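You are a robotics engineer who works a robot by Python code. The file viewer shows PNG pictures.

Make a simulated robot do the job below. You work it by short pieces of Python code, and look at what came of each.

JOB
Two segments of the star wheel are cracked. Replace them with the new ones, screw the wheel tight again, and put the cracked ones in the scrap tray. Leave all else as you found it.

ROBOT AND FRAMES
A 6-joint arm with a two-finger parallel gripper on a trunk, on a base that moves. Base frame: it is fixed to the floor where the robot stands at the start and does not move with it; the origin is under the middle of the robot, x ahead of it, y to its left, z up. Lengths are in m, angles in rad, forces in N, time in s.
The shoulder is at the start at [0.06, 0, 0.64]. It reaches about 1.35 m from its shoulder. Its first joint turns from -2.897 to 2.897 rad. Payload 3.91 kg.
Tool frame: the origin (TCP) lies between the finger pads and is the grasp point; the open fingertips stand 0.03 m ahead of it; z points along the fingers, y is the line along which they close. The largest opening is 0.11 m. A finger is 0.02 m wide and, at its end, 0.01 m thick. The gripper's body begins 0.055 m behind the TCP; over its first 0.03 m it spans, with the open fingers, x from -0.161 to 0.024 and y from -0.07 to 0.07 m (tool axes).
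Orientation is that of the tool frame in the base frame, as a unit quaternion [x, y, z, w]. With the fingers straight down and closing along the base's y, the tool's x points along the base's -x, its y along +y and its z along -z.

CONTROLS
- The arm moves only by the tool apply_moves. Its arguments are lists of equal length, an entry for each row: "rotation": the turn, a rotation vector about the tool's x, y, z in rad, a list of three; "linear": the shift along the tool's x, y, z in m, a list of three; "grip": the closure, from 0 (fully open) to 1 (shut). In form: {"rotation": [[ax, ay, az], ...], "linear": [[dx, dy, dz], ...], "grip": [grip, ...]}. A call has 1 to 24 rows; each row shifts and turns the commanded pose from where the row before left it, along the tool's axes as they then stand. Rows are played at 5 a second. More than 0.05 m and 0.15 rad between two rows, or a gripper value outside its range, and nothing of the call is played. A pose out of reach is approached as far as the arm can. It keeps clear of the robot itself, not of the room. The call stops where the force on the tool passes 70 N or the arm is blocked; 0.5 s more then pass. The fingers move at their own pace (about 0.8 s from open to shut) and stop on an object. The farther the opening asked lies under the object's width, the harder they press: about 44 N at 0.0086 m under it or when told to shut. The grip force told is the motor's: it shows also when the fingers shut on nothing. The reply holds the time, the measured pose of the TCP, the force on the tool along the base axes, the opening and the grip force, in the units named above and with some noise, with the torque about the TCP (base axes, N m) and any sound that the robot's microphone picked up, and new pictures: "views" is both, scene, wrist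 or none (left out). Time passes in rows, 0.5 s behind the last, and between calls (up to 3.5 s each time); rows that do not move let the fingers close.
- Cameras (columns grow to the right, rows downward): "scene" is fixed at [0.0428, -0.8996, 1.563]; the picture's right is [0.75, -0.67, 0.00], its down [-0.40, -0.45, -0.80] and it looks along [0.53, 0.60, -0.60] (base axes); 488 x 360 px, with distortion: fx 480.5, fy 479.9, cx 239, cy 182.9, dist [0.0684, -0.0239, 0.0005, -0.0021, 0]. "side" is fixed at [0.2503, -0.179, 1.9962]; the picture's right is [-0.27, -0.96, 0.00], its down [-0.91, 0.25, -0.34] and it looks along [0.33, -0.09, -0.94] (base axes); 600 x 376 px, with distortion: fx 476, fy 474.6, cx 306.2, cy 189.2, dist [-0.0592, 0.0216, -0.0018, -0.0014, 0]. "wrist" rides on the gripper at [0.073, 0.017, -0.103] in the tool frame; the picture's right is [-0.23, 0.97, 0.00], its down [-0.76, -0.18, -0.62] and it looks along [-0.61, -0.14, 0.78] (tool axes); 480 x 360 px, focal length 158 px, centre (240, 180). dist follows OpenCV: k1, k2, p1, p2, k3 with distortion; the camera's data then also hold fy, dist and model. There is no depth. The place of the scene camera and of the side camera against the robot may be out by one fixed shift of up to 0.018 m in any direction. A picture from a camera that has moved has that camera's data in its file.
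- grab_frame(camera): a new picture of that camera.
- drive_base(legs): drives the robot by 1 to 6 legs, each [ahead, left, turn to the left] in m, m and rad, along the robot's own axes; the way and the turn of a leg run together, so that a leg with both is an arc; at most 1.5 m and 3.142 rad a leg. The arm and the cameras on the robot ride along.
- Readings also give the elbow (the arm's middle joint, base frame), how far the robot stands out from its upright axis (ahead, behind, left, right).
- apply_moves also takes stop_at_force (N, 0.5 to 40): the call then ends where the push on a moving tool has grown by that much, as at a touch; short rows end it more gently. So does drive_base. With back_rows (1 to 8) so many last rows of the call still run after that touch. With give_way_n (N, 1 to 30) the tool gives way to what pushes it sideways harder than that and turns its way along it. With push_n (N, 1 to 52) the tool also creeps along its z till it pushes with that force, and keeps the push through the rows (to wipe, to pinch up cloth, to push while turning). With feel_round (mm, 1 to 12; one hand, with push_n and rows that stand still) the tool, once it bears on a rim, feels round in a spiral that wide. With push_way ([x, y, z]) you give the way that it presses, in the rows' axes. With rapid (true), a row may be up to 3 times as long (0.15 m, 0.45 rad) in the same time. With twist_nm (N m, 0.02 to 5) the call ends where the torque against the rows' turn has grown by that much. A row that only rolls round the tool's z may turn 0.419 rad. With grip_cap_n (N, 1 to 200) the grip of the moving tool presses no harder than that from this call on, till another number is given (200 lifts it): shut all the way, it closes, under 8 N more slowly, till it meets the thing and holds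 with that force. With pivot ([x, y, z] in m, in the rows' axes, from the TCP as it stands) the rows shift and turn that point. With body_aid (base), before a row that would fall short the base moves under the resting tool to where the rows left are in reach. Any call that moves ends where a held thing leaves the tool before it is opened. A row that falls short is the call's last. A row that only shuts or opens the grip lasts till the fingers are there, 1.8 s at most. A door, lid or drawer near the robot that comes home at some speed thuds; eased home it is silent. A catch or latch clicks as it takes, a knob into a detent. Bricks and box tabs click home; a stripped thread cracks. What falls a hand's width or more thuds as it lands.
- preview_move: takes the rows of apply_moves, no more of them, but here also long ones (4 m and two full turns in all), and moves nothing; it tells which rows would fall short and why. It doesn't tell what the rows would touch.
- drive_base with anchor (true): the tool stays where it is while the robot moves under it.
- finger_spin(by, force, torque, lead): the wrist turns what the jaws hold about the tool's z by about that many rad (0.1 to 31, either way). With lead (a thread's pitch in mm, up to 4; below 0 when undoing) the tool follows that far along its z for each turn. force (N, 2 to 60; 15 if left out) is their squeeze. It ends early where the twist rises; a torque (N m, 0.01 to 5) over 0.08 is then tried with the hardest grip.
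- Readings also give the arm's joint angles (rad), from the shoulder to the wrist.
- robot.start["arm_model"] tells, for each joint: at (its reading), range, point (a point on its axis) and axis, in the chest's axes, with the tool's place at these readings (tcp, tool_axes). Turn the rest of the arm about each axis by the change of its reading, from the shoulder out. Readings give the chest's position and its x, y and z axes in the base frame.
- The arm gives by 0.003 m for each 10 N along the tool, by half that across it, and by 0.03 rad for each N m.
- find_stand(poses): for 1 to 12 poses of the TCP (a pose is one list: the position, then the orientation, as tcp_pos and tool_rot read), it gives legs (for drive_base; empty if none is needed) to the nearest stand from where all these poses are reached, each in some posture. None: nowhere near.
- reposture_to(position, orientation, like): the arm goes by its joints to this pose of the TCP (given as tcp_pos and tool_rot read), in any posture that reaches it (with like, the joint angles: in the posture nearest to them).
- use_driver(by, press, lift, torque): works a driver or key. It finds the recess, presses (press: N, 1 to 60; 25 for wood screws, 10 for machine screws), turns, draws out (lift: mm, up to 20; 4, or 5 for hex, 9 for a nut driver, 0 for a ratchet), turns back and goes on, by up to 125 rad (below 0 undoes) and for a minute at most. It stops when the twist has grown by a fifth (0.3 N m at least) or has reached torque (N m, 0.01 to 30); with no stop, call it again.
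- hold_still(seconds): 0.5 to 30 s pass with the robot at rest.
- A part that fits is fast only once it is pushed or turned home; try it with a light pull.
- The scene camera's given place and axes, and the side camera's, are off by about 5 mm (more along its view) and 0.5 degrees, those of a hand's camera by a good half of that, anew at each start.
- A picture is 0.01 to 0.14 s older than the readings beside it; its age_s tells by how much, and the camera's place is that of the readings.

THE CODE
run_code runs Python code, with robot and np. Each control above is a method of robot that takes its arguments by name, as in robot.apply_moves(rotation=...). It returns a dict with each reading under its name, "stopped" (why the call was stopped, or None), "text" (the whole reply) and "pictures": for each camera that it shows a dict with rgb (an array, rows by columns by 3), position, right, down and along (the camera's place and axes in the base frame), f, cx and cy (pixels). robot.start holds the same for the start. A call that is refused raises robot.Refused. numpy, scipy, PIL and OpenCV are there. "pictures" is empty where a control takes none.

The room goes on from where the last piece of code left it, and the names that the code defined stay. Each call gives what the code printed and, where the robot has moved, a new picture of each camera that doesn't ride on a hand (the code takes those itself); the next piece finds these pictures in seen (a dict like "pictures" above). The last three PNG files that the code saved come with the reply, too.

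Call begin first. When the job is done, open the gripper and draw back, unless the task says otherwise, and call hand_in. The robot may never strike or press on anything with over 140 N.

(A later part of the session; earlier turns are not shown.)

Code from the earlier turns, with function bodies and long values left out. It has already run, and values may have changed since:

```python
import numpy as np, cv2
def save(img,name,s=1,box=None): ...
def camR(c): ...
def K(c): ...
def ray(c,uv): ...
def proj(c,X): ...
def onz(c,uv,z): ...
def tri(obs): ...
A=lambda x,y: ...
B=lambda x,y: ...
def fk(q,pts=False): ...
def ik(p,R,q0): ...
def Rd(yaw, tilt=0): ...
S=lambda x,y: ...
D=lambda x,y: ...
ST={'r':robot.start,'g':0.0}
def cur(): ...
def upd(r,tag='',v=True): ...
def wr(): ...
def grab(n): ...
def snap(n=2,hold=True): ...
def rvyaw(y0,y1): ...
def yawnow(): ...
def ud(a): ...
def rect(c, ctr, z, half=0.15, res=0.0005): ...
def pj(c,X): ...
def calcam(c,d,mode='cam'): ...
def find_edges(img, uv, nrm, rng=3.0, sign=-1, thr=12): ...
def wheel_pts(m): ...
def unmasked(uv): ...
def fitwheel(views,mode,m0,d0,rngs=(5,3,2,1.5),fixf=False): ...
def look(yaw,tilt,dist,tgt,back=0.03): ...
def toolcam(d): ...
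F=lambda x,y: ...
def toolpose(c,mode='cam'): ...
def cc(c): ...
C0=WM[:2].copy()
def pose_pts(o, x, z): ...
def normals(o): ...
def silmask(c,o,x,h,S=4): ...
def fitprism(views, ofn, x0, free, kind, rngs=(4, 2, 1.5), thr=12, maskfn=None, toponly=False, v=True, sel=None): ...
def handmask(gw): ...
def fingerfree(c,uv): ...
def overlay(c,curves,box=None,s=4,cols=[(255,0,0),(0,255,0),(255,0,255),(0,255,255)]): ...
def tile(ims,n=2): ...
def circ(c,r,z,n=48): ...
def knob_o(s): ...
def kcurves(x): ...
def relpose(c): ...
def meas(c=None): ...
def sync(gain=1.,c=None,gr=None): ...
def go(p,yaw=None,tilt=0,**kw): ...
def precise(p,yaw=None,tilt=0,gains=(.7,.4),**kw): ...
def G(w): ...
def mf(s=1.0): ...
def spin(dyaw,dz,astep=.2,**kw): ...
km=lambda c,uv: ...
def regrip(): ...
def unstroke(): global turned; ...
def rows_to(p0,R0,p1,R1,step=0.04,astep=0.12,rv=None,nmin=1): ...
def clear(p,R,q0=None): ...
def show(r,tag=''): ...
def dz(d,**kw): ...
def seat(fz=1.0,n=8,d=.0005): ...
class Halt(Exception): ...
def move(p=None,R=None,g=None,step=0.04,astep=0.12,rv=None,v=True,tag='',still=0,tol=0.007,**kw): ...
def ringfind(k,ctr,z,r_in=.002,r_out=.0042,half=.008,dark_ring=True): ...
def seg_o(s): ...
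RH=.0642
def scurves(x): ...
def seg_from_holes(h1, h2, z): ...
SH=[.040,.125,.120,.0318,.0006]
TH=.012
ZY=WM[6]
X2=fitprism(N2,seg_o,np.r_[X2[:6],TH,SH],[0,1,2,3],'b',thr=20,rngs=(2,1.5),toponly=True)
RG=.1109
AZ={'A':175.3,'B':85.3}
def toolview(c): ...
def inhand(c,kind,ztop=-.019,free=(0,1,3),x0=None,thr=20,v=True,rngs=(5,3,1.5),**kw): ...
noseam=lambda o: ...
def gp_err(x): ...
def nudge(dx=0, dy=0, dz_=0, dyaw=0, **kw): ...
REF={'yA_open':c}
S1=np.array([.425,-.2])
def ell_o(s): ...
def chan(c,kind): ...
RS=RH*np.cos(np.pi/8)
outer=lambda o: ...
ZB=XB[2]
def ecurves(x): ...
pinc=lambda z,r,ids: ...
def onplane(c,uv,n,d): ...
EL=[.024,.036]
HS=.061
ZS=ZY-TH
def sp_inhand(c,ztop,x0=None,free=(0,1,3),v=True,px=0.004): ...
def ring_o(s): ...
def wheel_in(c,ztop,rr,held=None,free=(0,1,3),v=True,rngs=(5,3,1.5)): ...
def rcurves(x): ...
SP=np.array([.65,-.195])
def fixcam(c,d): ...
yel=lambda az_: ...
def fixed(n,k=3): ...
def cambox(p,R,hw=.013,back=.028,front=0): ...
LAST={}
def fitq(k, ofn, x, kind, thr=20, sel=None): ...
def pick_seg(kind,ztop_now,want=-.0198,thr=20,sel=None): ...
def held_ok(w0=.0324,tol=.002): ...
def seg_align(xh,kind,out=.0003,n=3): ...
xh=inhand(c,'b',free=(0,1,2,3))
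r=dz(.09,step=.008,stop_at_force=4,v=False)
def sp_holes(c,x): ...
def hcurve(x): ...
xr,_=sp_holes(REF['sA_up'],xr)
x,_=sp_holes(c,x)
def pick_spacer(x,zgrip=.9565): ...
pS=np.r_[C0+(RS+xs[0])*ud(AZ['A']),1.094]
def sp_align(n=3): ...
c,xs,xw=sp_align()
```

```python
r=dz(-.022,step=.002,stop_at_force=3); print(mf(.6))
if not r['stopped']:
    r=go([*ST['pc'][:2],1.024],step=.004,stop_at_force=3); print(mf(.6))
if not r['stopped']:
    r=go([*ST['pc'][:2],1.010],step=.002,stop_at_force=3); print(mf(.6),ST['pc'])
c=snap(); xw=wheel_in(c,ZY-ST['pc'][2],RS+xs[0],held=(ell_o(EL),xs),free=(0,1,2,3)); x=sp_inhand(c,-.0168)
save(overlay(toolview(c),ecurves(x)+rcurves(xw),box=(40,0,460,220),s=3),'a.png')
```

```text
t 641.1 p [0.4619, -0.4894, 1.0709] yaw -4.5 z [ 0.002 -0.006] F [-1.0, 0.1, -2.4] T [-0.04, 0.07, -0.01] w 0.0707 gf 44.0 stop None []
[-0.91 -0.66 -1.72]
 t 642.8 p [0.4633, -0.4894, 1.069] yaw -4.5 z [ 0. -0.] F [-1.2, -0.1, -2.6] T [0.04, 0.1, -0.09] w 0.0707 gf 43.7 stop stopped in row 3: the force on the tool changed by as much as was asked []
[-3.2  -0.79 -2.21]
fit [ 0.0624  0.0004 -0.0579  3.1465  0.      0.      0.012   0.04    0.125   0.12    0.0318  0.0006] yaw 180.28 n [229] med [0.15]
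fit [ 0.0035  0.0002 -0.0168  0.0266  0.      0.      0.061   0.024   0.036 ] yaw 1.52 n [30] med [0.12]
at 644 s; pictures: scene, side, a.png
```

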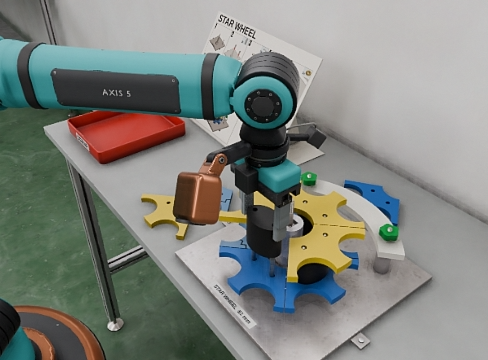

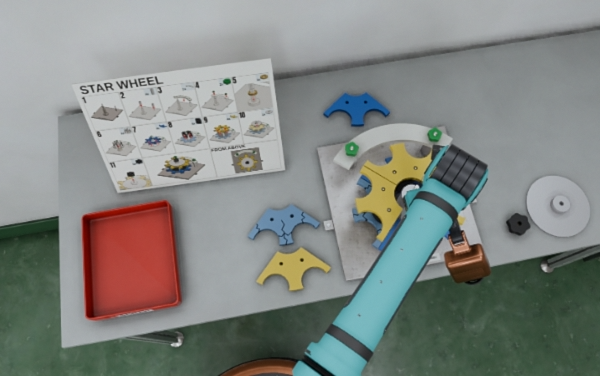

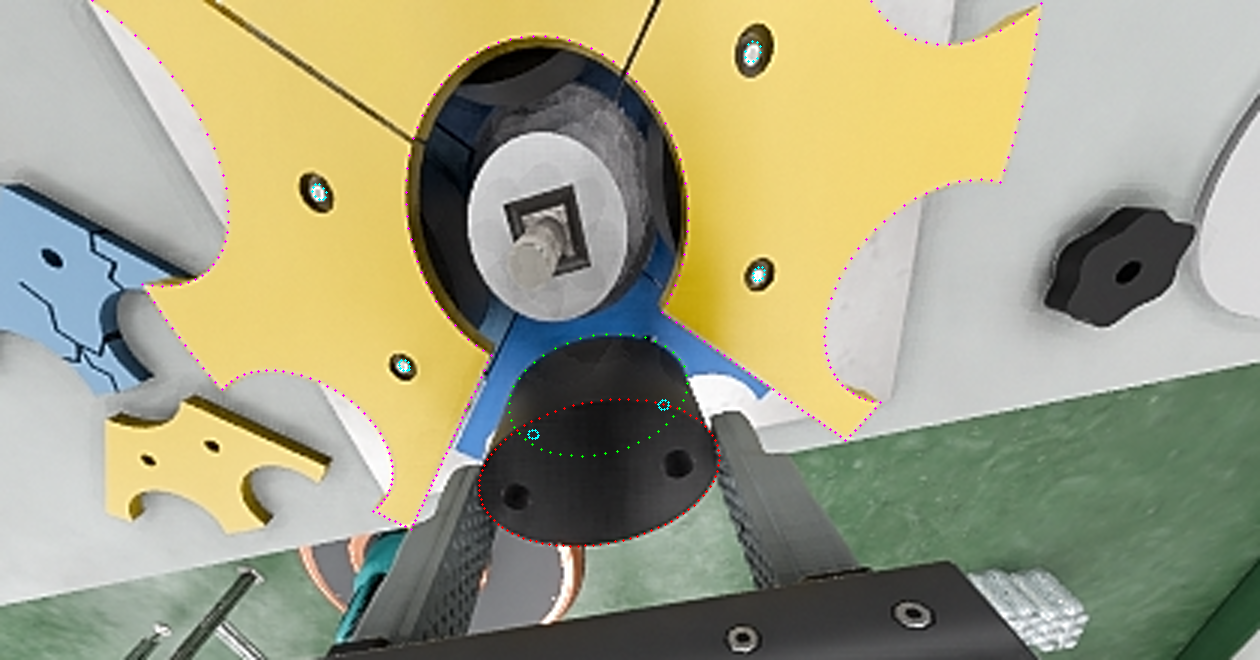

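```python
def insert(zend,w,seg=.012,lim=5,zmin=None):
    # step down to zend, easing sideways with the load; ends at a touch from below
    for i in range(30):
        f=mf(.6)
        if np.hypot(*f[:2])>1.0:
            move(ST['pc']+np.r_[np.clip(f[:2]*.00022,-.001,.001),0],v=False); f=mf(.6)
        print('  z %.4f'%ST['pc'][2],f)
        if ST['pc'][2]<=zend+1e-4: return 'end'
        if f[2]+w>2.5: return 'touch'
        z0=ST['pc'][2]
        r=move(np.r_[ST['pc'][:2],max(zend,z0-seg)],step=.002,stop_at_force=lim,v=False)
        if r['stopped'] and z0-ST['pc'][2]<.0008: return 'blocked'
    return 'long'
print(insert(1.020,2.1))
r=go([*ST['pc'][:2],1.010],step=.002,stop_at_force=4); print(mf(.6),ST['pc'])
c=snap(); xw=wheel_in(c,ZY-ST['pc'][2],RS+xs[0],held=(ell_o(EL),xs),free=(0,1,2,3)); x=sp_inhand(c,-.0168)
save(overlay(toolview(c),ecurves(x)+rcurves(xw),box=(40,0,460,220),s=3),'a.png')
```

```text
z 1.0694 [-2.39  0.61 -1.99]
  z 1.0574 [-1.62  0.33 -1.92]
  z 1.0454 [ 0.05 -0.19 -2.57]
  z 1.0334 [-0.09  0.05 -1.83]
  z 1.0214 [-0.58  0.09 -2.3 ]
  z 1.0200 [ 0.28 -0.04 -1.81]
end
 t 659.2 p [0.4628, -0.4907, 1.015] yaw -4.2 z [ 0.004 -0.002] F [0.0, 0.0, -1.5] T [0.02, 0.02, 0.0] w 0.0707 gf 44.4 stop stopped in row 5: the force on the tool changed by as much as was asked []
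[ 0.39  0.23 -1.2 ] [ 0.462  -0.4912  1.0153]
fit [ 0.0627  0.0009 -0.0045  3.1459  0.      0.      0.012   0.04    0.125   0.12    0.0318  0.0006] yaw 180.25 n [166] med [0.22]
fit [ 0.0036  0.0002 -0.0168  0.0215  0.      0.      0.061   0.024   0.036 ] yaw 1.23 n [30] med [0.13]
at 661 s; pictures: scene, side, a.png
```

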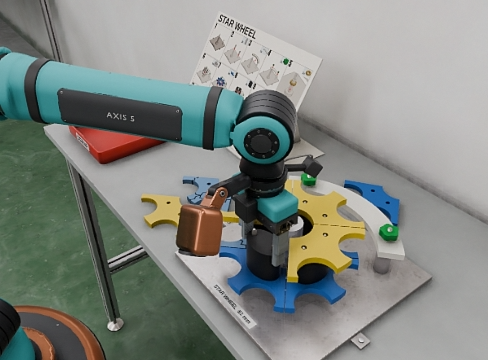

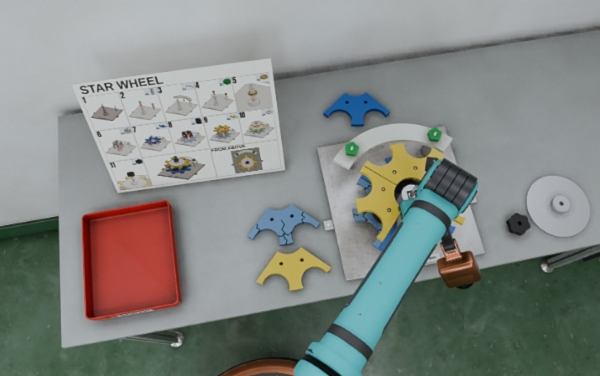

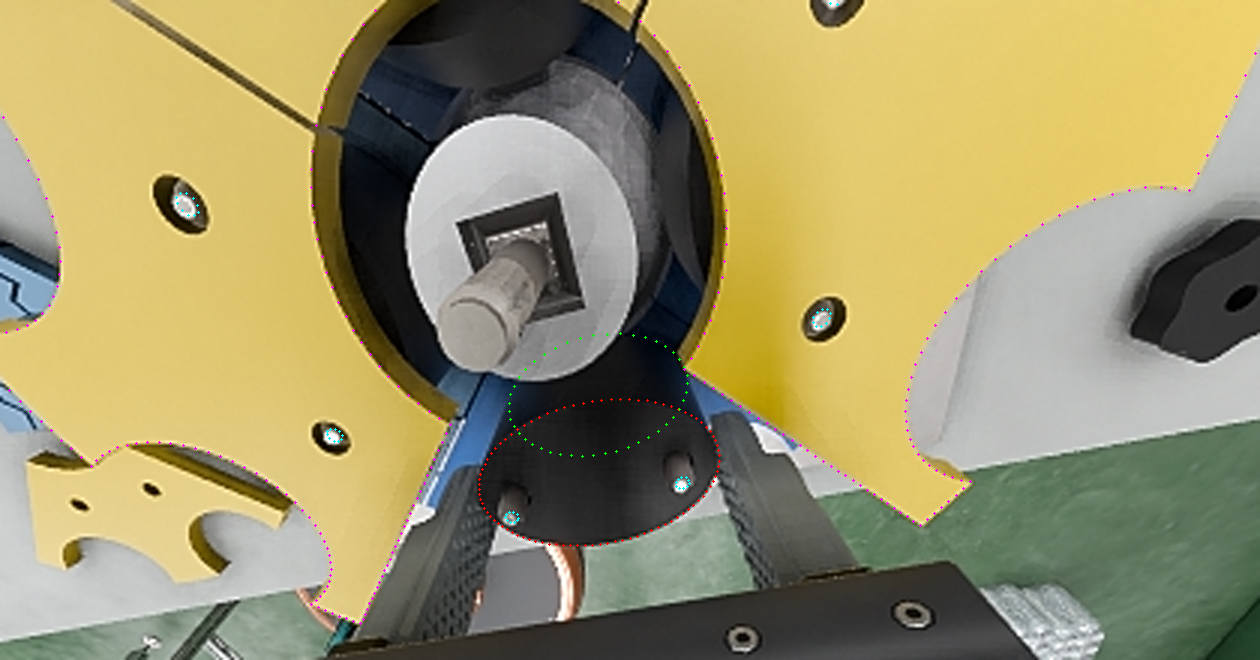

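```python
seat(0.3,n=3)
move(g=G(.078),still=4,v=False); print(mf(.6))
r=nudge(-.022,0,0,0,step=.005,stop_at_force=3,v=False); assert not r['stopped']
r=dz(.04,step=.008,stop_at_force=4,v=False); assert not r['stopped']
go([*ST['pc'][:2],1.10],g=G(.05),v=False)
go([*S1,1.09],-5,v=False); go([*S1,1.0],v=False); precise([*S1,.95])
c,xh=pick_seg('y',.892-.95)
dz(.01,step=.004,v=False); print(mf(.6)); go([*S1,1.10],step=.03,v=False)
c=snap(3); xh=inhand(c,'y',free=(0,1,2,3)); print(gp_err(xh)); held_ok()
go([.40,-.40,1.10],-4.7,step=.03,v=False)
pA=np.r_[C0+RG*ud(AZ['A']),1.049]
go(pA+[0,0,.04],v=False); precise(pA)
c,xw=seg_align(xh,'y')
save(overlay(toolview(c),scurves(xh)[:1]+rcurves(xw),box=(80,0,400,200),s=4),'a.png')
```

```text
seat [ 0.66 -0.42  0.81] pc [ 0.462  -0.4912  1.0143] meas [ 0.4621 -0.4902  1.0152]
[ 0.07 -0.15 -0.04]
before [-0.0006  0.0001 -0.0585] -0.32 0.9930555555555556
mid [ 0.0003  0.0012 -0.0361] -0.33 0.9930555555555556
down [-0.0004  0.0008 -0.0196] -0.33 0.986013986013986
grip t 684.3 p [0.4245, -0.2005, 0.9108] yaw -5.2 z [0.    0.002] F [0.6, 0.6, 0.4] T [-0.02, 0.01, -0.01] w 0.0321 gf 43.1 stop None ['mean force: [-0.21, -0.18, 0.15]']
held [ 0.0004  0.0005 -0.0196] -0.2870339982704241
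[-0.59 -0.06 -0.9 ]
fit [ 0.1112 -0.     -0.0198  3.1365  0.      0.      0.012   0.04    0.125   0.12    0.0318  0.0006] yaw 179.71 n [107] med [0.14]
(array([ 0.0003,  0.0005, -0.0198]), np.float64(-0.2926583768338066))
align: holes to pins [ 1.28 -1.84] mm, yaw 1.17 gap over yellow 0.0066
align: holes to pins [-0.02 -0.03] mm, yaw 0.16 gap over yellow 0.0063
at 698 s; pictures: scene, side, a.png
```

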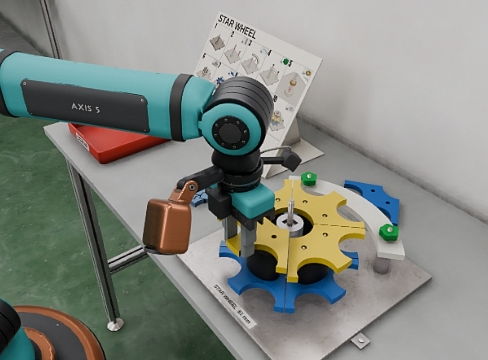

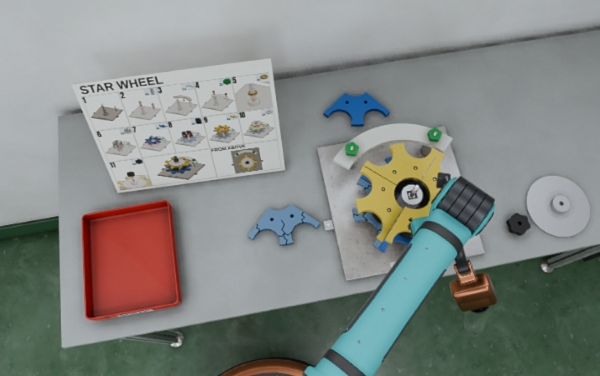

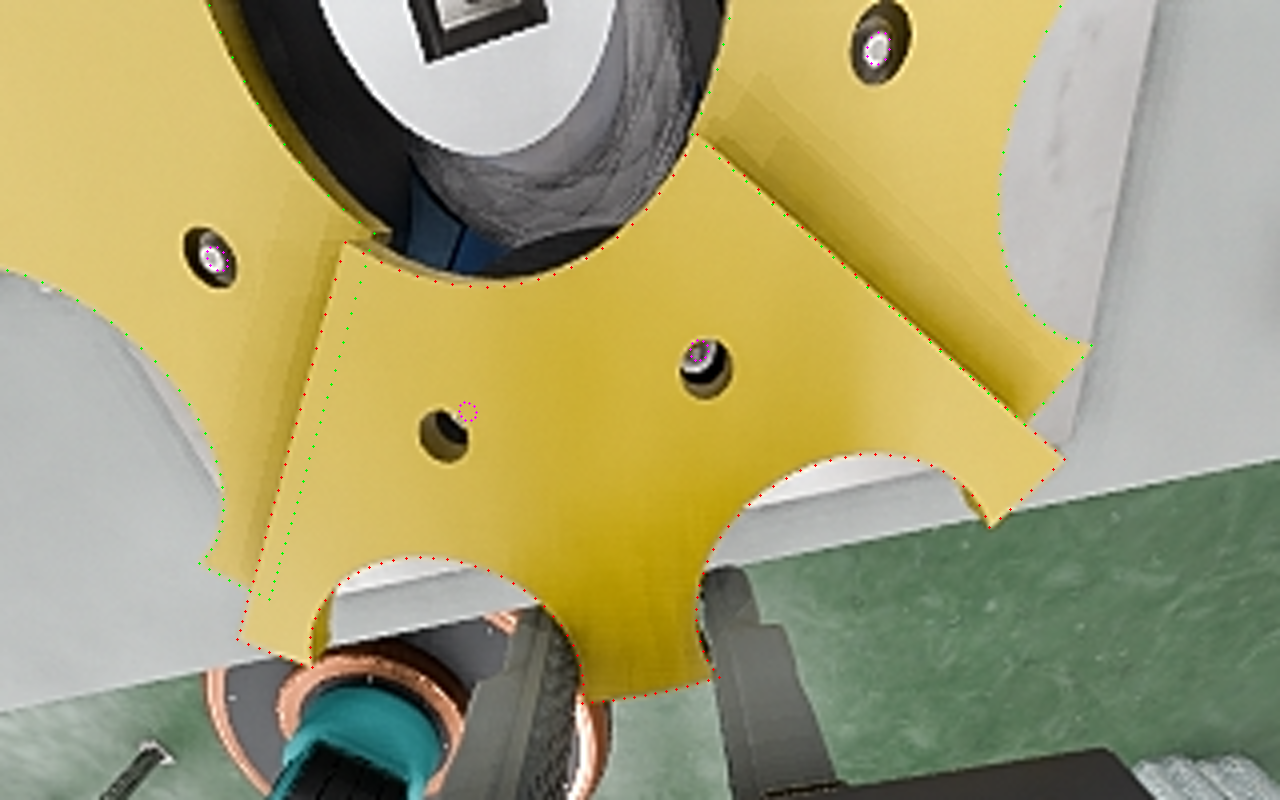

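```python
r=go([*ST['pc'][:2],1.026],step=.002,stop_at_force=3); print(mf(.6),ST['pc'])
c=snap(); xw=wheel_in(c,ZY-ST['pc'][2],RG,held=(seg_o(SH),xh),free=(0,1,2,3)); print('above neighbours',xh[2]-xw[2])
save(overlay(toolview(c),scurves(xh)[:1]+rcurves(xw),box=(80,0,400,200),s=4),'a.png')
```

```text
t 700.8 p [0.4146, -0.4871, 1.0308] yaw -4.0 z [-0.002  0.002] F [-0.7, 0.2, -0.5] T [-0.01, 0.01, -0.01] w 0.032 gf 43.7 stop stopped in row 12: the force on the tool changed by as much as was asked []
[-0.17 -0.09 -0.64] [ 0.4149 -0.4881  1.0308]
fit [ 0.1113  0.0003 -0.0198  3.141   0.      0.      0.012   0.04    0.125   0.12    0.0318  0.0006] yaw 179.97 n [69] med [0.09]
above neighbours 1.6788865452525836e-05
at 702 s; pictures: scene, side, a.png
```

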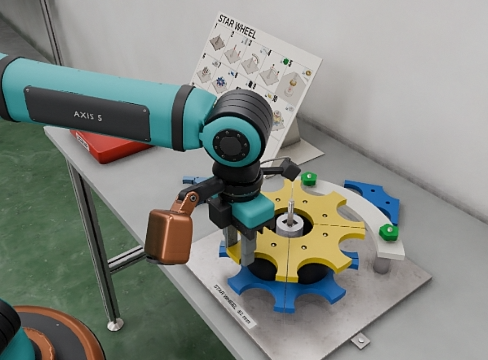

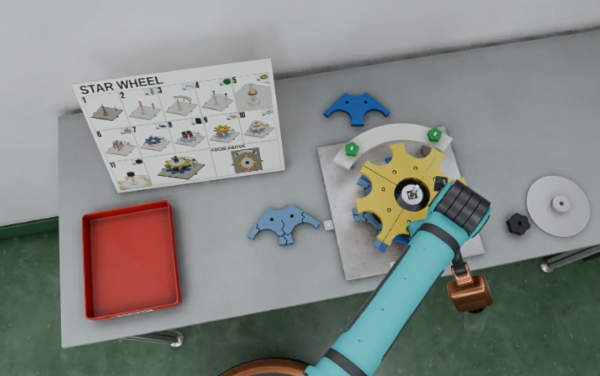

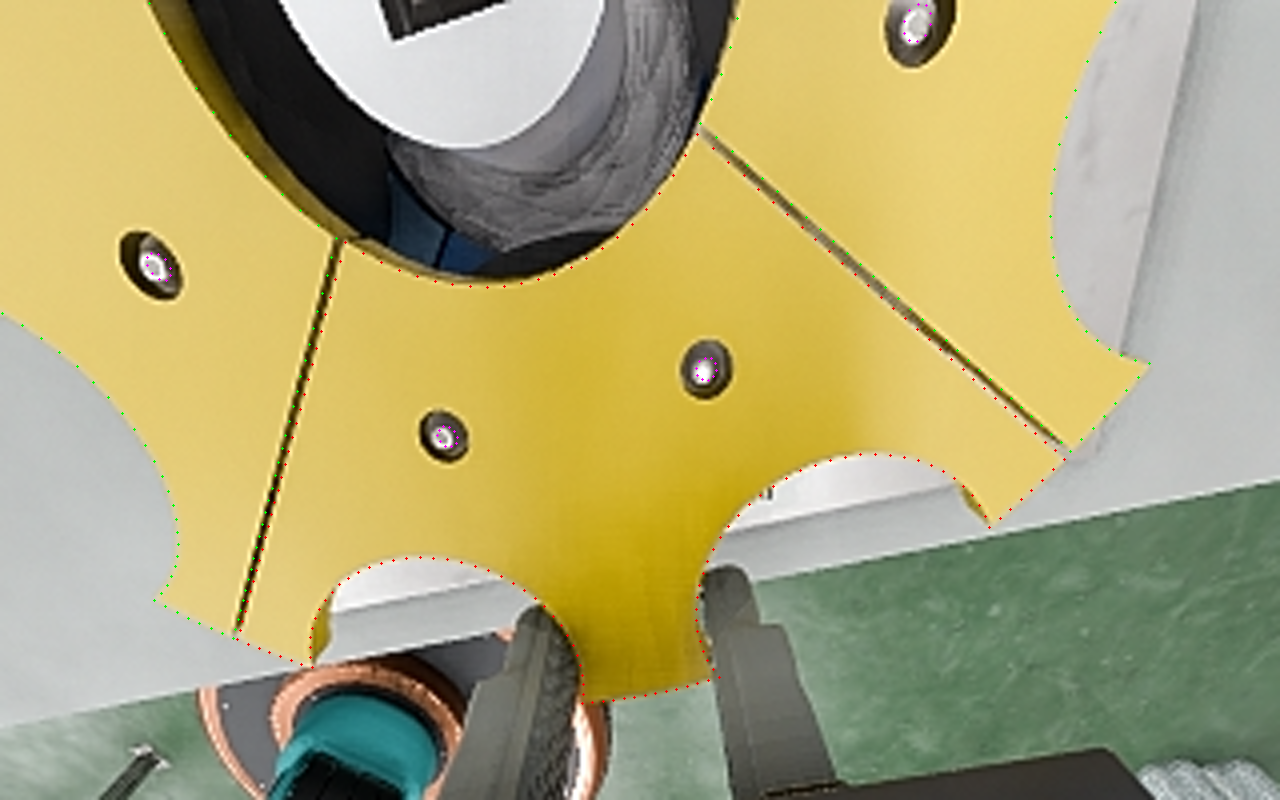

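```python
seat(.3,n=3); move(g=G(.05),still=4,v=False)
r=dz(.03,step=.006,stop_at_force=4,v=False); assert not r['stopped']
go([*ST['pc'][:2],1.12],v=False); go([.55,-.47,1.13],75.5,g=G(.106),v=False)
RM=.0819
p2=pose_pts(np.array([[RM,0]]),X2,0)[0][0]; y2=np.degrees(X2[3])%360-90; print(p2,y2,clear([*p2[:2],.911],Rd(y2)))
go([.76,-.47,1.10],y2,v=False); go([*p2[:2],1.06],v=False); precise([*p2[:2],.99])
def rad_in(c,ztop,free=(0,1,2,3),v=True):
    x=fitprism([toolview(c)],seg_o,np.r_[0,-RM,ztop,np.pi/2,0,0,TH,SH],free,'b',thr=20,rngs=(5,3,1.5),toponly=True,v=False)
    e=pose_pts(np.array([[RM,0]]),x,0)[0][0]; ey=np.degrees(x[3])-90; q=fitq(toolview(c),seg_o,x,'b'); print('radial',e,round(ey,2),round(q,2)); LAST['c']=c
    return x,e,ey,q
c=snap(); x,e,ey,q=rad_in(c,.892-.99)
save(overlay(toolview(c),scurves(x),box=(0,0,480,220),s=3),'a.png')
```

```text
seat [ 0.29 -0.14  0.47] pc [ 0.4149 -0.4881  1.0303] meas [ 0.4137 -0.4874  1.0306]
[ 0.8193 -0.4728  0.8911] 75.49077599235329 {'err': np.float64(0.0), 'table': np.float64(0.068), 'wheel': np.float64(0.07), 'board': np.float64(0.049), 'q': array([ 0.56,  0.54,  0.  ,  1.13, -0.  ,  1.47,  1.27])}
radial [ 0.0004  0.0011 -0.0979] 0.07 0.99
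at 718 s; pictures: scene, side, a.png
```

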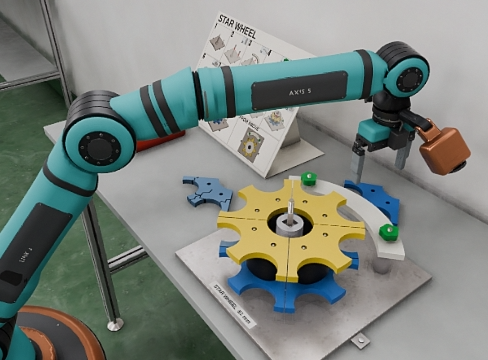

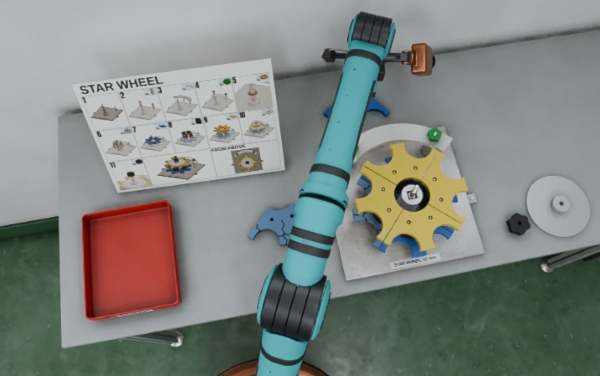

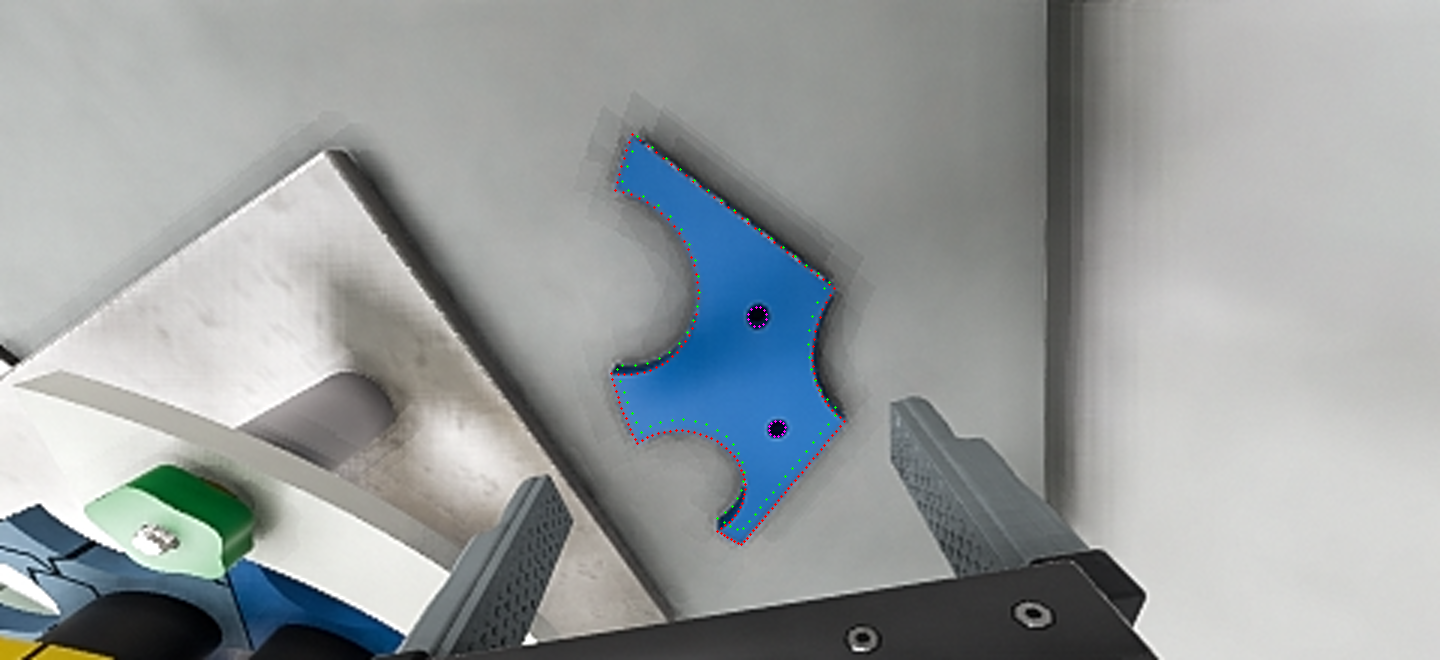

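```python
k=cc(c); p,R=meas(c)
for uv in [(20,385),(150,415),(300,480),(440,572)]:
    X=onz(k,(uv[0]/3,uv[1]/3),.983); print(X,np.linalg.norm(X[:2]-C0).round(3),(R.T@(X-p)).round(3))
nudge(e[0],e[1]-.0006,0,0,v=False)
r=dz(e[2]+.038,step=.006,stop_at_force=3); assert not r['stopped']
c=snap(); x,e,ey,q=rad_in(c,-.038); assert q>.7 and np.hypot(*e[:2])<.004
r=dz(e[2]+.020,step=.004,stop_at_force=3); assert not r['stopped']
c=snap(); x,e,ey,q=rad_in(c,-.020); assert q>.7 and np.hypot(*e[:2])<.004
if np.hypot(e[0],e[1]-.0006)>.0008: nudge(e[0],e[1]-.0006,0,0,v=False)
move(g=G(.091),still=2,v=False); r=move(g=1,still=5,tag='grip'); held_ok(.086,.003)
dz(.01,step=.004,v=False); print(mf(.6)); r=dz(.10,step=.008,stop_at_force=5,v=False)
c=snap(); x,e,ey,q=rad_in(c,-.020); save(overlay(toolview(c),scurves(x),box=(0,0,480,220),s=3),'a.png')
```

```text
[ 0.691  -0.3658  0.983 ] 0.21 [ 0.073 -0.152  0.006]
[ 0.7095 -0.3841  0.983 ] 0.215 [ 0.06  -0.129  0.006]
[ 0.7242 -0.4129  0.983 ] 0.216 [ 0.035 -0.108  0.006]
[ 0.731  -0.4546  0.983 ] 0.21 [-0.003 -0.091  0.006]
 t 721.4 p [0.8194, -0.4723, 0.9292] yaw 75.3 z [0. 0.] F [0.3, -0.9, 0.1] T [-0.01, 0.02, -0.02] w 0.1066 gf 0.1 stop None []
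radial [-0.      0.0004 -0.0375] 0.11 0.98
 t 723.4 p [0.82, -0.4725, 0.9124] yaw 75.3 z [0. 0.] F [-0.1, 0.4, -0.9] T [0.03, 0.02, -0.02] w 0.1066 gf 0.1 stop None []
radial [ 0.0003  0.0006 -0.0203] 0.11 0.98
grip t 726.4 p [0.8202, -0.4728, 0.9125] yaw 75.3 z [0. 0.] F [-0.8, 0.3, 2.7] T [-0.01, -0.05, -0.02] w 0.0876 gf 43.5 stop None ['mean force: [-0.45, 0.13, 1.16]']
[-0.15  0.23 -0.72]
radial [ 0.0005  0.0021 -0.0209] -0.22 0.98
at 733 s; pictures: scene, side, a.png
```

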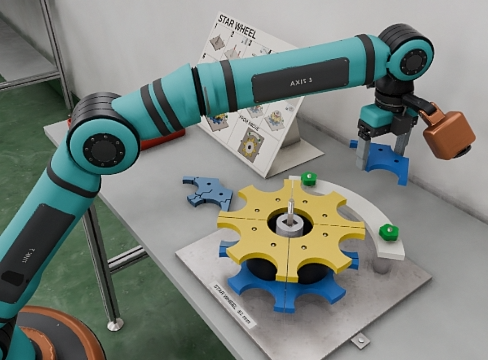

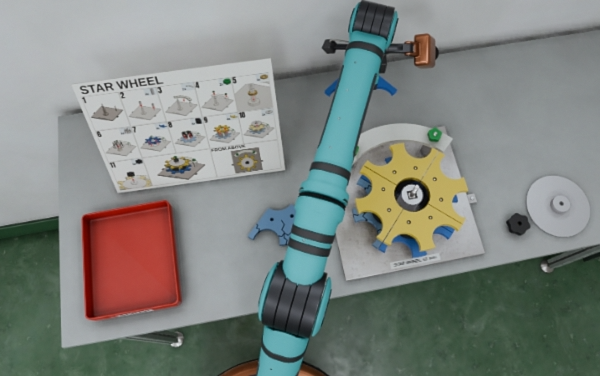

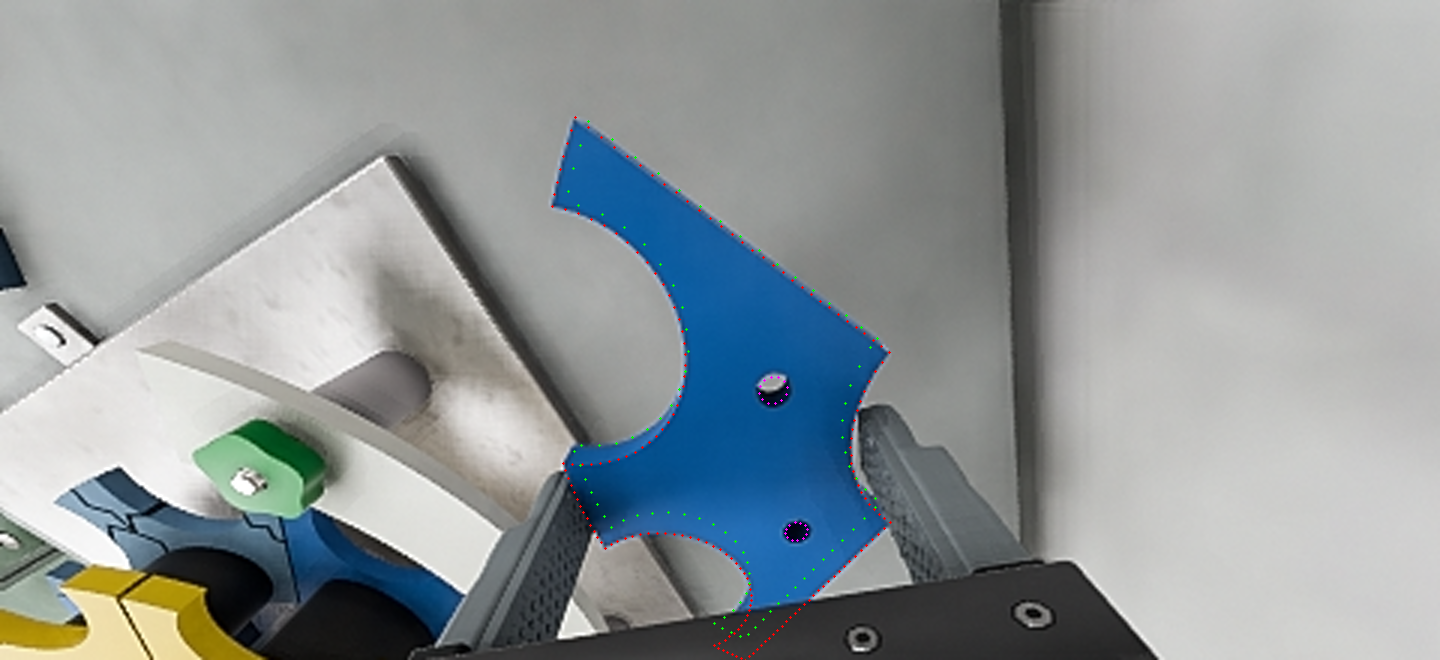

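```python
go([.79,-.47,1.09],step=.025,v=False); go([.72,-.46,1.125],step=.025,v=False); go([.5,-.32,1.125],85,step=.03,v=False); held_ok(.0876)
SR=np.array([.44,-.2])
go([*SR,1.10],step=.03,v=False); go([*SR,.97],step=.03,v=False); sync(.8); go([*SR,.93],step=.02,v=False)
c=snap(); x,e,ey,q=rad_in(c,-.020); save(c,'a.png',2); assert q>.7
r=go([*SR,.906],stop_at_force=3,step=.003); assert ST['pc'][2]<.916; seat(.6)
move(g=G(.10),still=4,v=False); r=dz(.04,step=.006,stop_at_force=4,v=False)
c=snap(); k=cc(c); p,R=meas(c)
XN2=fitprism([k],seg_o,np.r_[SR-RM*ud(175),.892,np.radians(175),0,0,TH,SH],[0,1,2,3],'b',thr=20,rngs=(5,3,1.5),toponly=True)
go([*SR,1.10],v=False,g=G(.05))
az=AZ['B']; pY=np.r_[C0+RG*ud(az),1.031]
go([.5,-.33,1.11],175,v=False); go(pY+[0,0,.075],az+180,v=False); precise(pY+[0,0,.03],az+180)
c=snap(); x=inhand(c,'y',ztop=ZY-1.061,sel=noseam,free=(0,1,2,3)); print(gp_err(x)); save(overlay(toolview(c),scurves(x),box=(0,0,480,220),s=3),'b.png')
```

```text
radial [ 0.0005  0.0021 -0.0208] -0.16 0.98
 t 745.6 p [0.4395, -0.1998, 0.912] yaw 84.9 z [-0.003  0.   ] F [1.0, 0.1, 0.6] T [-0.03, -0.03, -0.01] w 0.0876 gf 43.6 stop stopped in row 8: the force on the tool changed by as much as was asked []
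seat [-0.65 -0.56  2.27] pc [ 0.44  -0.2    0.911] meas [ 0.4397 -0.2003  0.9118]
fit [ 0.5193 -0.2081  0.8908  3.0506  0.      0.      0.012   0.04    0.125   0.12    0.0318  0.0006] yaw 174.78 n [96] med [0.13]
fit [ 0.1109  0.0002 -0.049   3.1478  0.      0.      0.012   0.04    0.125   0.12    0.0318  0.0006] yaw 180.35 n [71] med [0.09]
(array([-0.    , -0.0005, -0.049 ]), np.float64(0.35296709471173304))
at 765 s; pictures: scene, side, a.png, b.png
```

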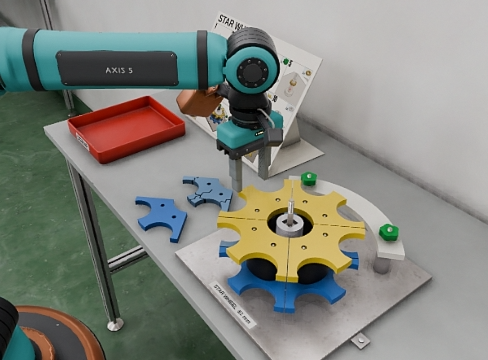

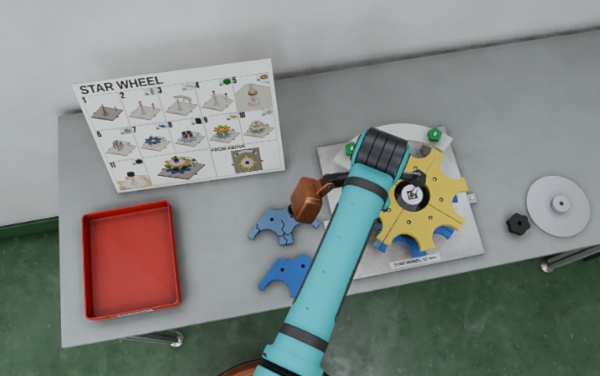

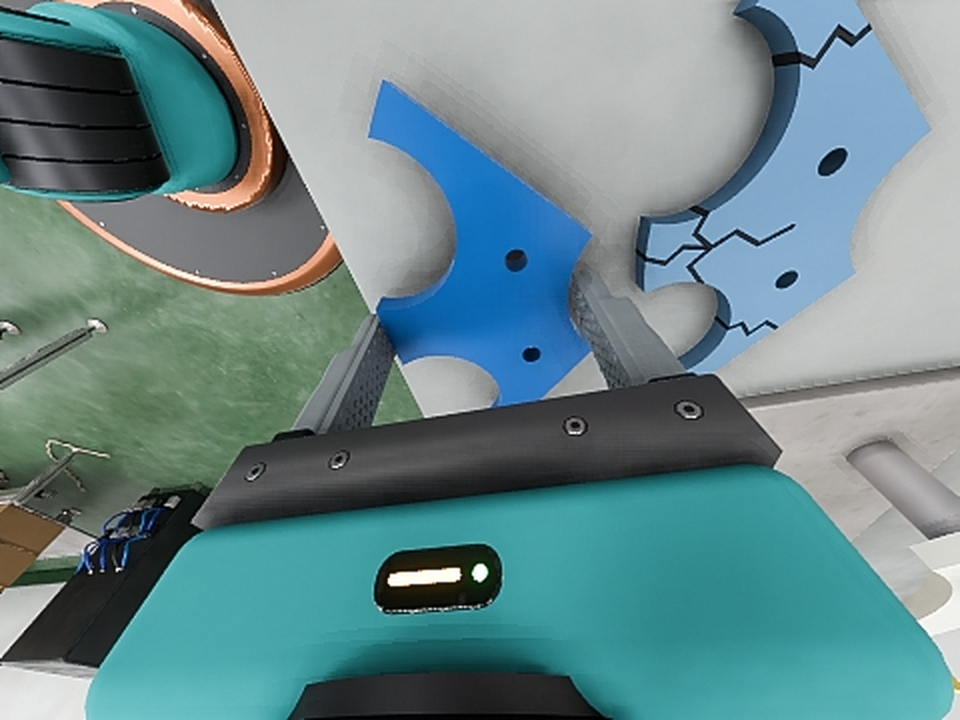

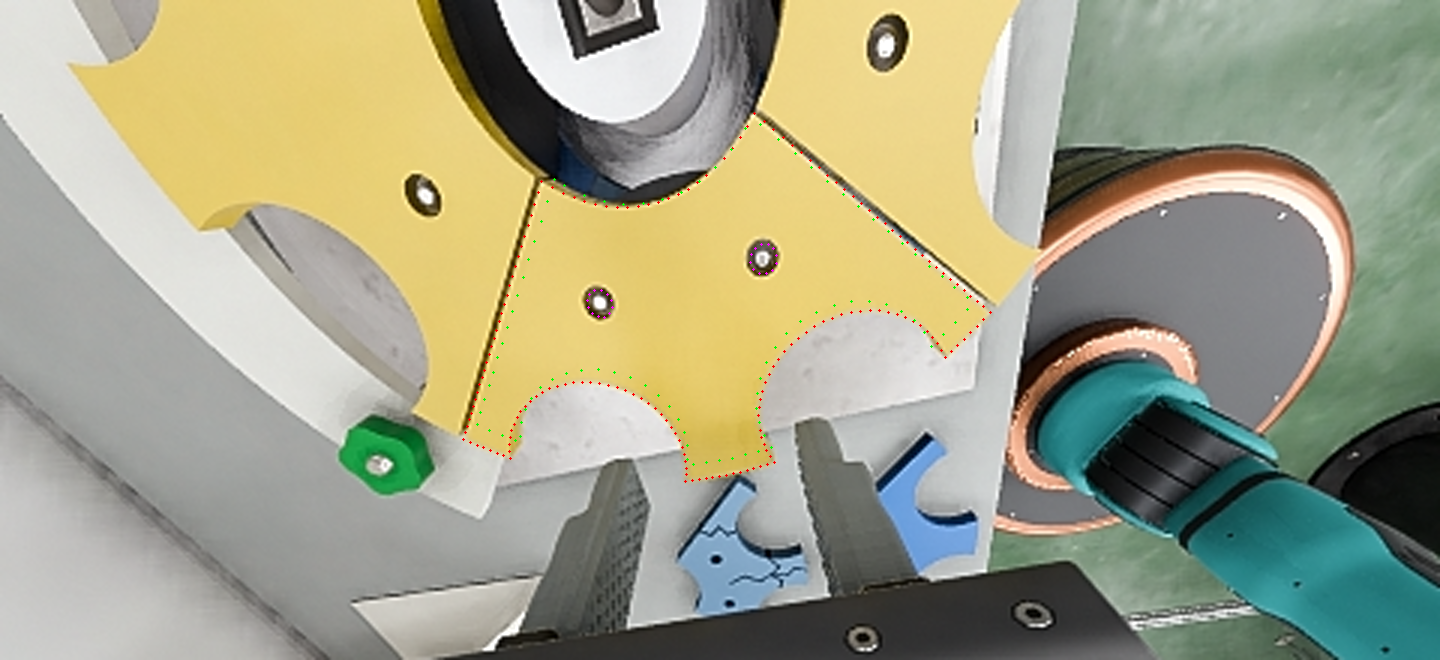

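```python
c,xh=pick_seg('y',-.049,sel=noseam)
r=dz(.004,step=.002,stop_at_force=6,v=False); print(mf(.6)); r=dz(.022,step=.004,stop_at_force=5); assert not r['stopped']; print(mf(.6))
c=snap(); xw=wheel_in(c,ZY-ST['pc'][2],RG,held=(seg_o(SH),xh),free=(0,1,2,3)); save(overlay(toolview(c),scurves(xh)[:1]+rcurves(xw),box=(40,0,440,220),s=3),'a.png')
go(ST['pc']+[0,.02,.045],step=.02,v=False); held_ok()
SY=np.array([.56,-.003])
go([*SY,1.07],265,step=.03,v=False); go([*SY,.97],step=.03,v=False); sync(.8); go([*SY,.93],step=.02,v=False); held_ok()
c=snap(); save(c,'b.png',2)
r=go([*SY,.905],stop_at_force=3,step=.003); assert ST['pc'][2]<.915; seat(.6)
move(g=G(.05),still=4,v=False); r=dz(.04,step=.006,stop_at_force=4,v=False); go([*SY,1.07],v=False)
az=AZ['B']; yw=az+180
go(np.r_[C0+.1*ud(az),1.10],yw,g=G(.079),v=False)
precise(np.r_[C0+.088*ud(az),1.05],yw)
c=snap(); x=sp_inhand(c,ZS-1.05,px=.088-RS); xw=wheel_in(c,ZY-1.05,.088)
save(overlay(toolview(c),ecurves(x)+rcurves(xw),box=(40,0,460,220),s=3),'c.png')
```

```text
before [ 0.     -0.0005 -0.049 ] 0.35 0.9875
mid [-0.0004  0.001  -0.0363] -0.13 0.9625
down [-0.0007  0.0009 -0.0202] -0.15 0.9746835443037974
grip t 771.2 p [0.5316, -0.3849, 1.0313] yaw -94.1 z [-0.001  0.001] F [0.6, 0.3, 1.0] T [-0.04, 0.0, 0.0] w 0.0322 gf 44.2 stop None ['mean force: [-0.13, 0.25, 0.85]']
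held [-0.0001  0.0004 -0.0199] -0.2999723058712699
[ 0.08  0.18 -0.88]
 t 774.8 p [0.531, -0.3847, 1.0564] yaw -94.1 z [0. 0.] F [-0.3, 0.0, 0.0] T [0.03, 0.0, 0.02] w 0.0321 gf 43.7 stop None []
[ 0.23 -0.22 -0.83]
fit [ 0.1109  0.0008 -0.0454  3.1423  0.      0.      0.012   0.04    0.125   0.12    0.0318  0.0006] yaw 180.04 n [91] med [0.15]
 t 786.5 p [0.5601, -0.0036, 0.9109] yaw -95.2 z [ 0.001 -0.001] F [-0.3, 0.3, 0.7] T [0.01, -0.03, 0.0] w 0.0321 gf 43.8 stop stopped in row 9: the force on the tool changed by as much as was asked []
seat [-0.25 -1.2   2.71] pc [ 0.56   -0.003   0.9088] meas [ 0.5605 -0.0036  0.9109]
fit [ 0.0293  0.0007 -0.0508  0.0087  0.      0.      0.061   0.024   0.036 ] yaw 0.50 n [60] med [0.14]
fit [ 0.0886  0.0013 -0.0388  3.1498  0.      0.      0.012   0.04    0.125   0.12    0.0318  0.0006] yaw 180.47 n [176] med [0.35]
at 803 s; pictures: scene, side, a.png, b.png, c.png
```

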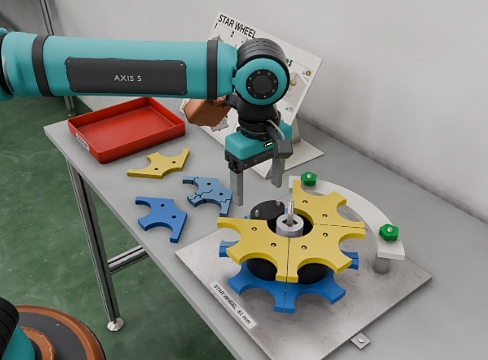

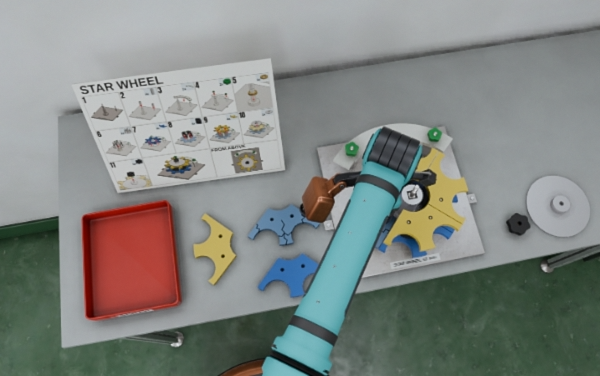

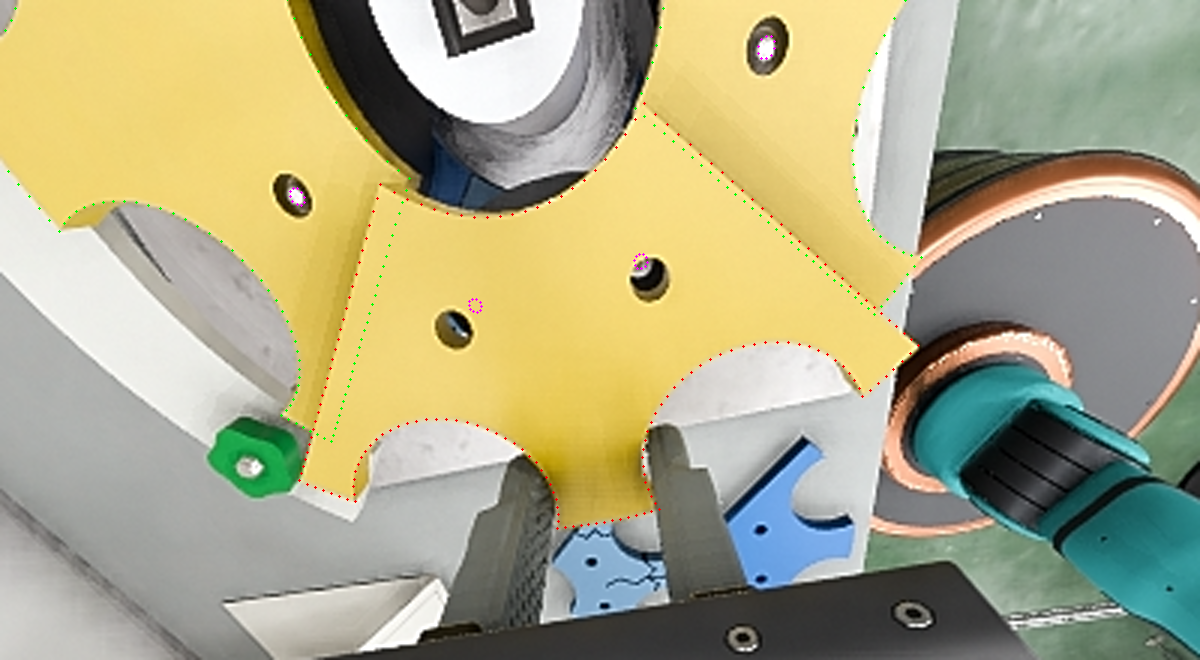

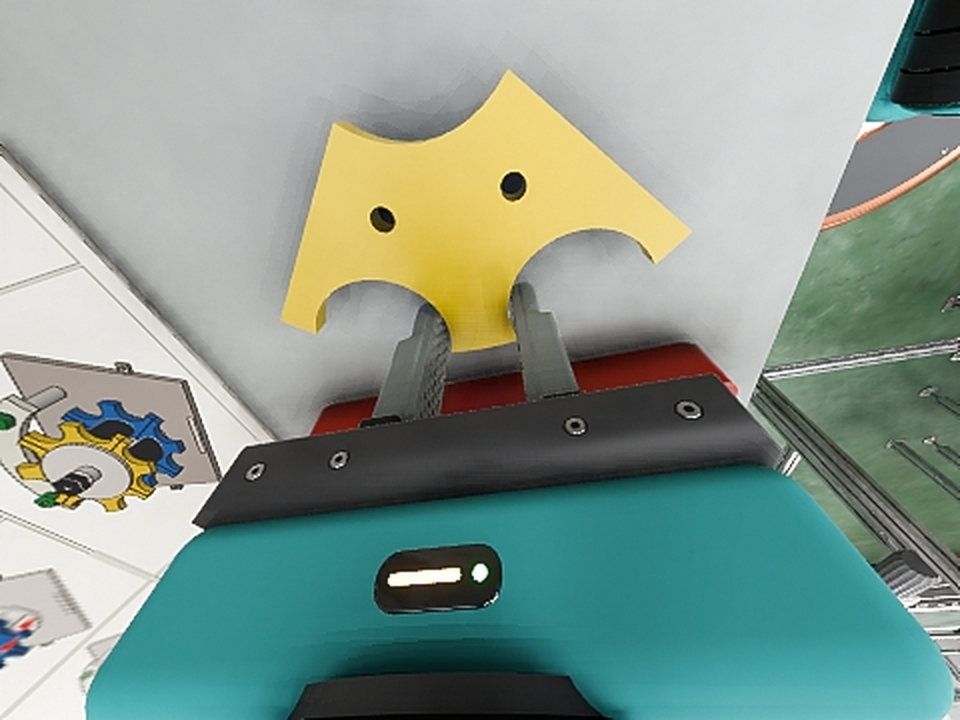

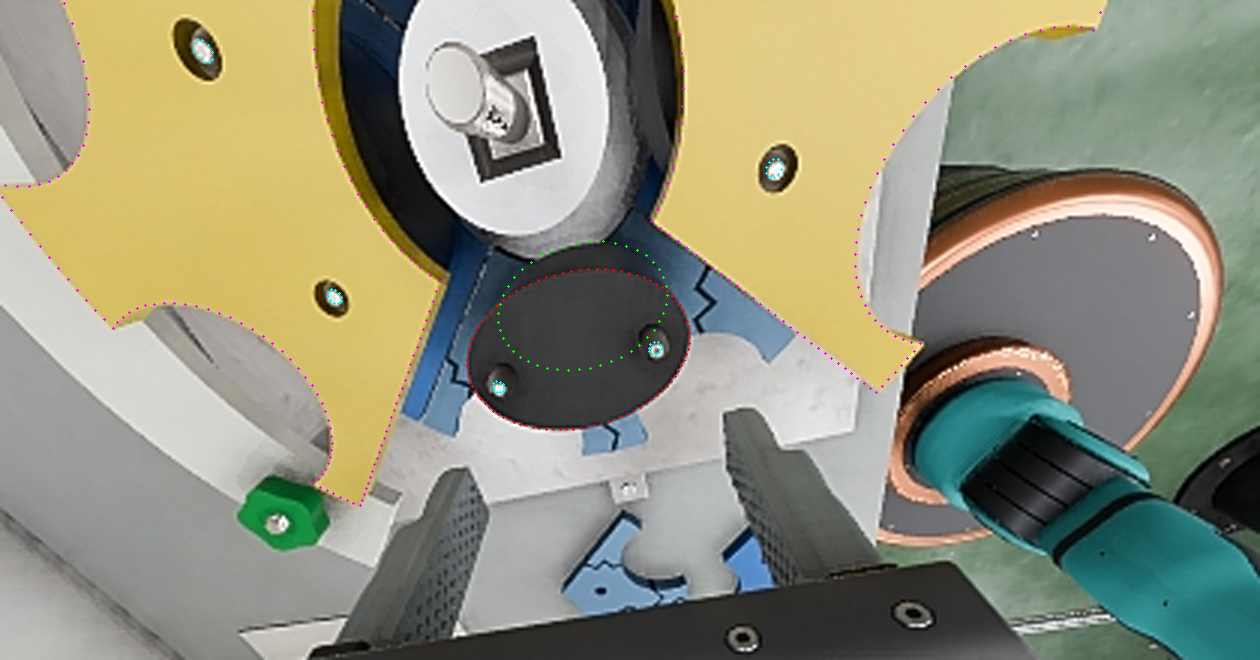

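```python
nudge(0,0,0,.3,v=False)
r=go([*ST['pc'][:2],1.016],stop_at_force=4,step=.006,v=False); assert not r['stopped']
c=snap(); x=sp_inhand(c,ZS-1.016,px=.088-RS); xw=wheel_in(c,ZY-1.016,.088); assert abs(x[1])<.003 and abs(x[0]-.029)<.003
r=nudge(x[0]-.0045,x[1]-.0003,0,0,stop_at_force=3,step=.005); assert not r['stopped']
c=snap(); x=sp_inhand(c,ZS-1.016); xw=wheel_in(c,ZY-1.016,.063)
save(overlay(toolview(c),ecurves(x)+rcurves(xw),box=(40,0,460,220),s=3),'a.png')
assert abs(x[1]-.0006)<.002
move(g=1,still=6,tag='grip'); print(mf(.8)); held_ok(.071)
r=dz(.012,step=.003,stop_at_force=6); print(mf(.6)); assert not r['stopped']
r=dz(.064,step=.005,stop_at_force=5); assert not r['stopped']; print(mf(.6))
c=snap(3); REF['sB_up']=c; x=sp_inhand(c,ZS-1.016); x,d=sp_holes(c,x); xw=wheel_in(c,ZY-1.092,.063,held=(ell_o(EL),x))
save(overlay(toolview(c),ecurves(x)+rcurves(xw),box=(120,20,380,220),s=4),'b.png')
```

```text
fit [ 0.0295  0.0004 -0.0168  0.0058  0.      0.      0.061   0.024   0.036 ] yaw 0.33 n [60] med [0.11]
fit [ 0.0891  0.001  -0.0048  3.1509  0.      0.      0.012   0.04    0.125   0.12    0.0318  0.0006] yaw 180.53 n [151] med [0.5]
 t 807.5 p [0.5298, -0.4305, 1.0162] yaw -94.6 z [-0.006  0.   ] F [0.6, 0.1, 0.5] T [0.03, -0.02, -0.01] w 0.0793 gf 0.1 stop None []
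fit [ 0.0056  0.0008 -0.0168 -0.0126  0.      0.      0.061   0.024   0.036 ] yaw -0.72 n [41] med [0.17]
fit [ 0.0646  0.001  -0.0048  3.1504  0.      0.      0.012   0.04    0.125   0.12    0.0318  0.0006] yaw 180.51 n [160] med [0.32]
grip t 809.7 p [0.53, -0.431, 1.0162] yaw -94.8 z [-0.003 -0.003] F [-0.1, 0.5, 0.9] T [0.03, 0.11, 0.0] w 0.0711 gf 44.3 stop None ['mean force: [-0.46, 0.53, 1.33]']
[-0.22  0.25  1.8 ]
 t 811.8 p [0.5297, -0.4305, 1.0263] yaw -94.6 z [-0.    -0.003] F [-0.3, 0.2, -1.7] T [0.0, 0.03, 0.0] w 0.0711 gf 43.7 stop None []
[ 0.12  0.25 -1.96]
 t 815.5 p [0.5279, -0.4309, 1.0916] yaw -94.6 z [-0.    -0.003] F [0.4, -0.1, -2.5] T [0.04, -0.01, 0.01] w 0.0711 gf 44.2 stop None []
[-0.2  -0.28 -2.34]
fit [ 0.0053  0.0003 -0.0168  0.033   0.      0.      0.061   0.024   0.036 ] yaw 1.89 n [31] med [0.11]
holes: mid [0.0051 0.0005] yaw 0.12 dist 0.0499 r 0.0047
fit [ 0.0637  0.0004 -0.0808  3.1497  0.      0.      0.012   0.04    0.125   0.12    0.0318  0.0006] yaw 180.46 n [250] med [0.28]
at 817 s; pictures: scene, side, a.png, b.png
```

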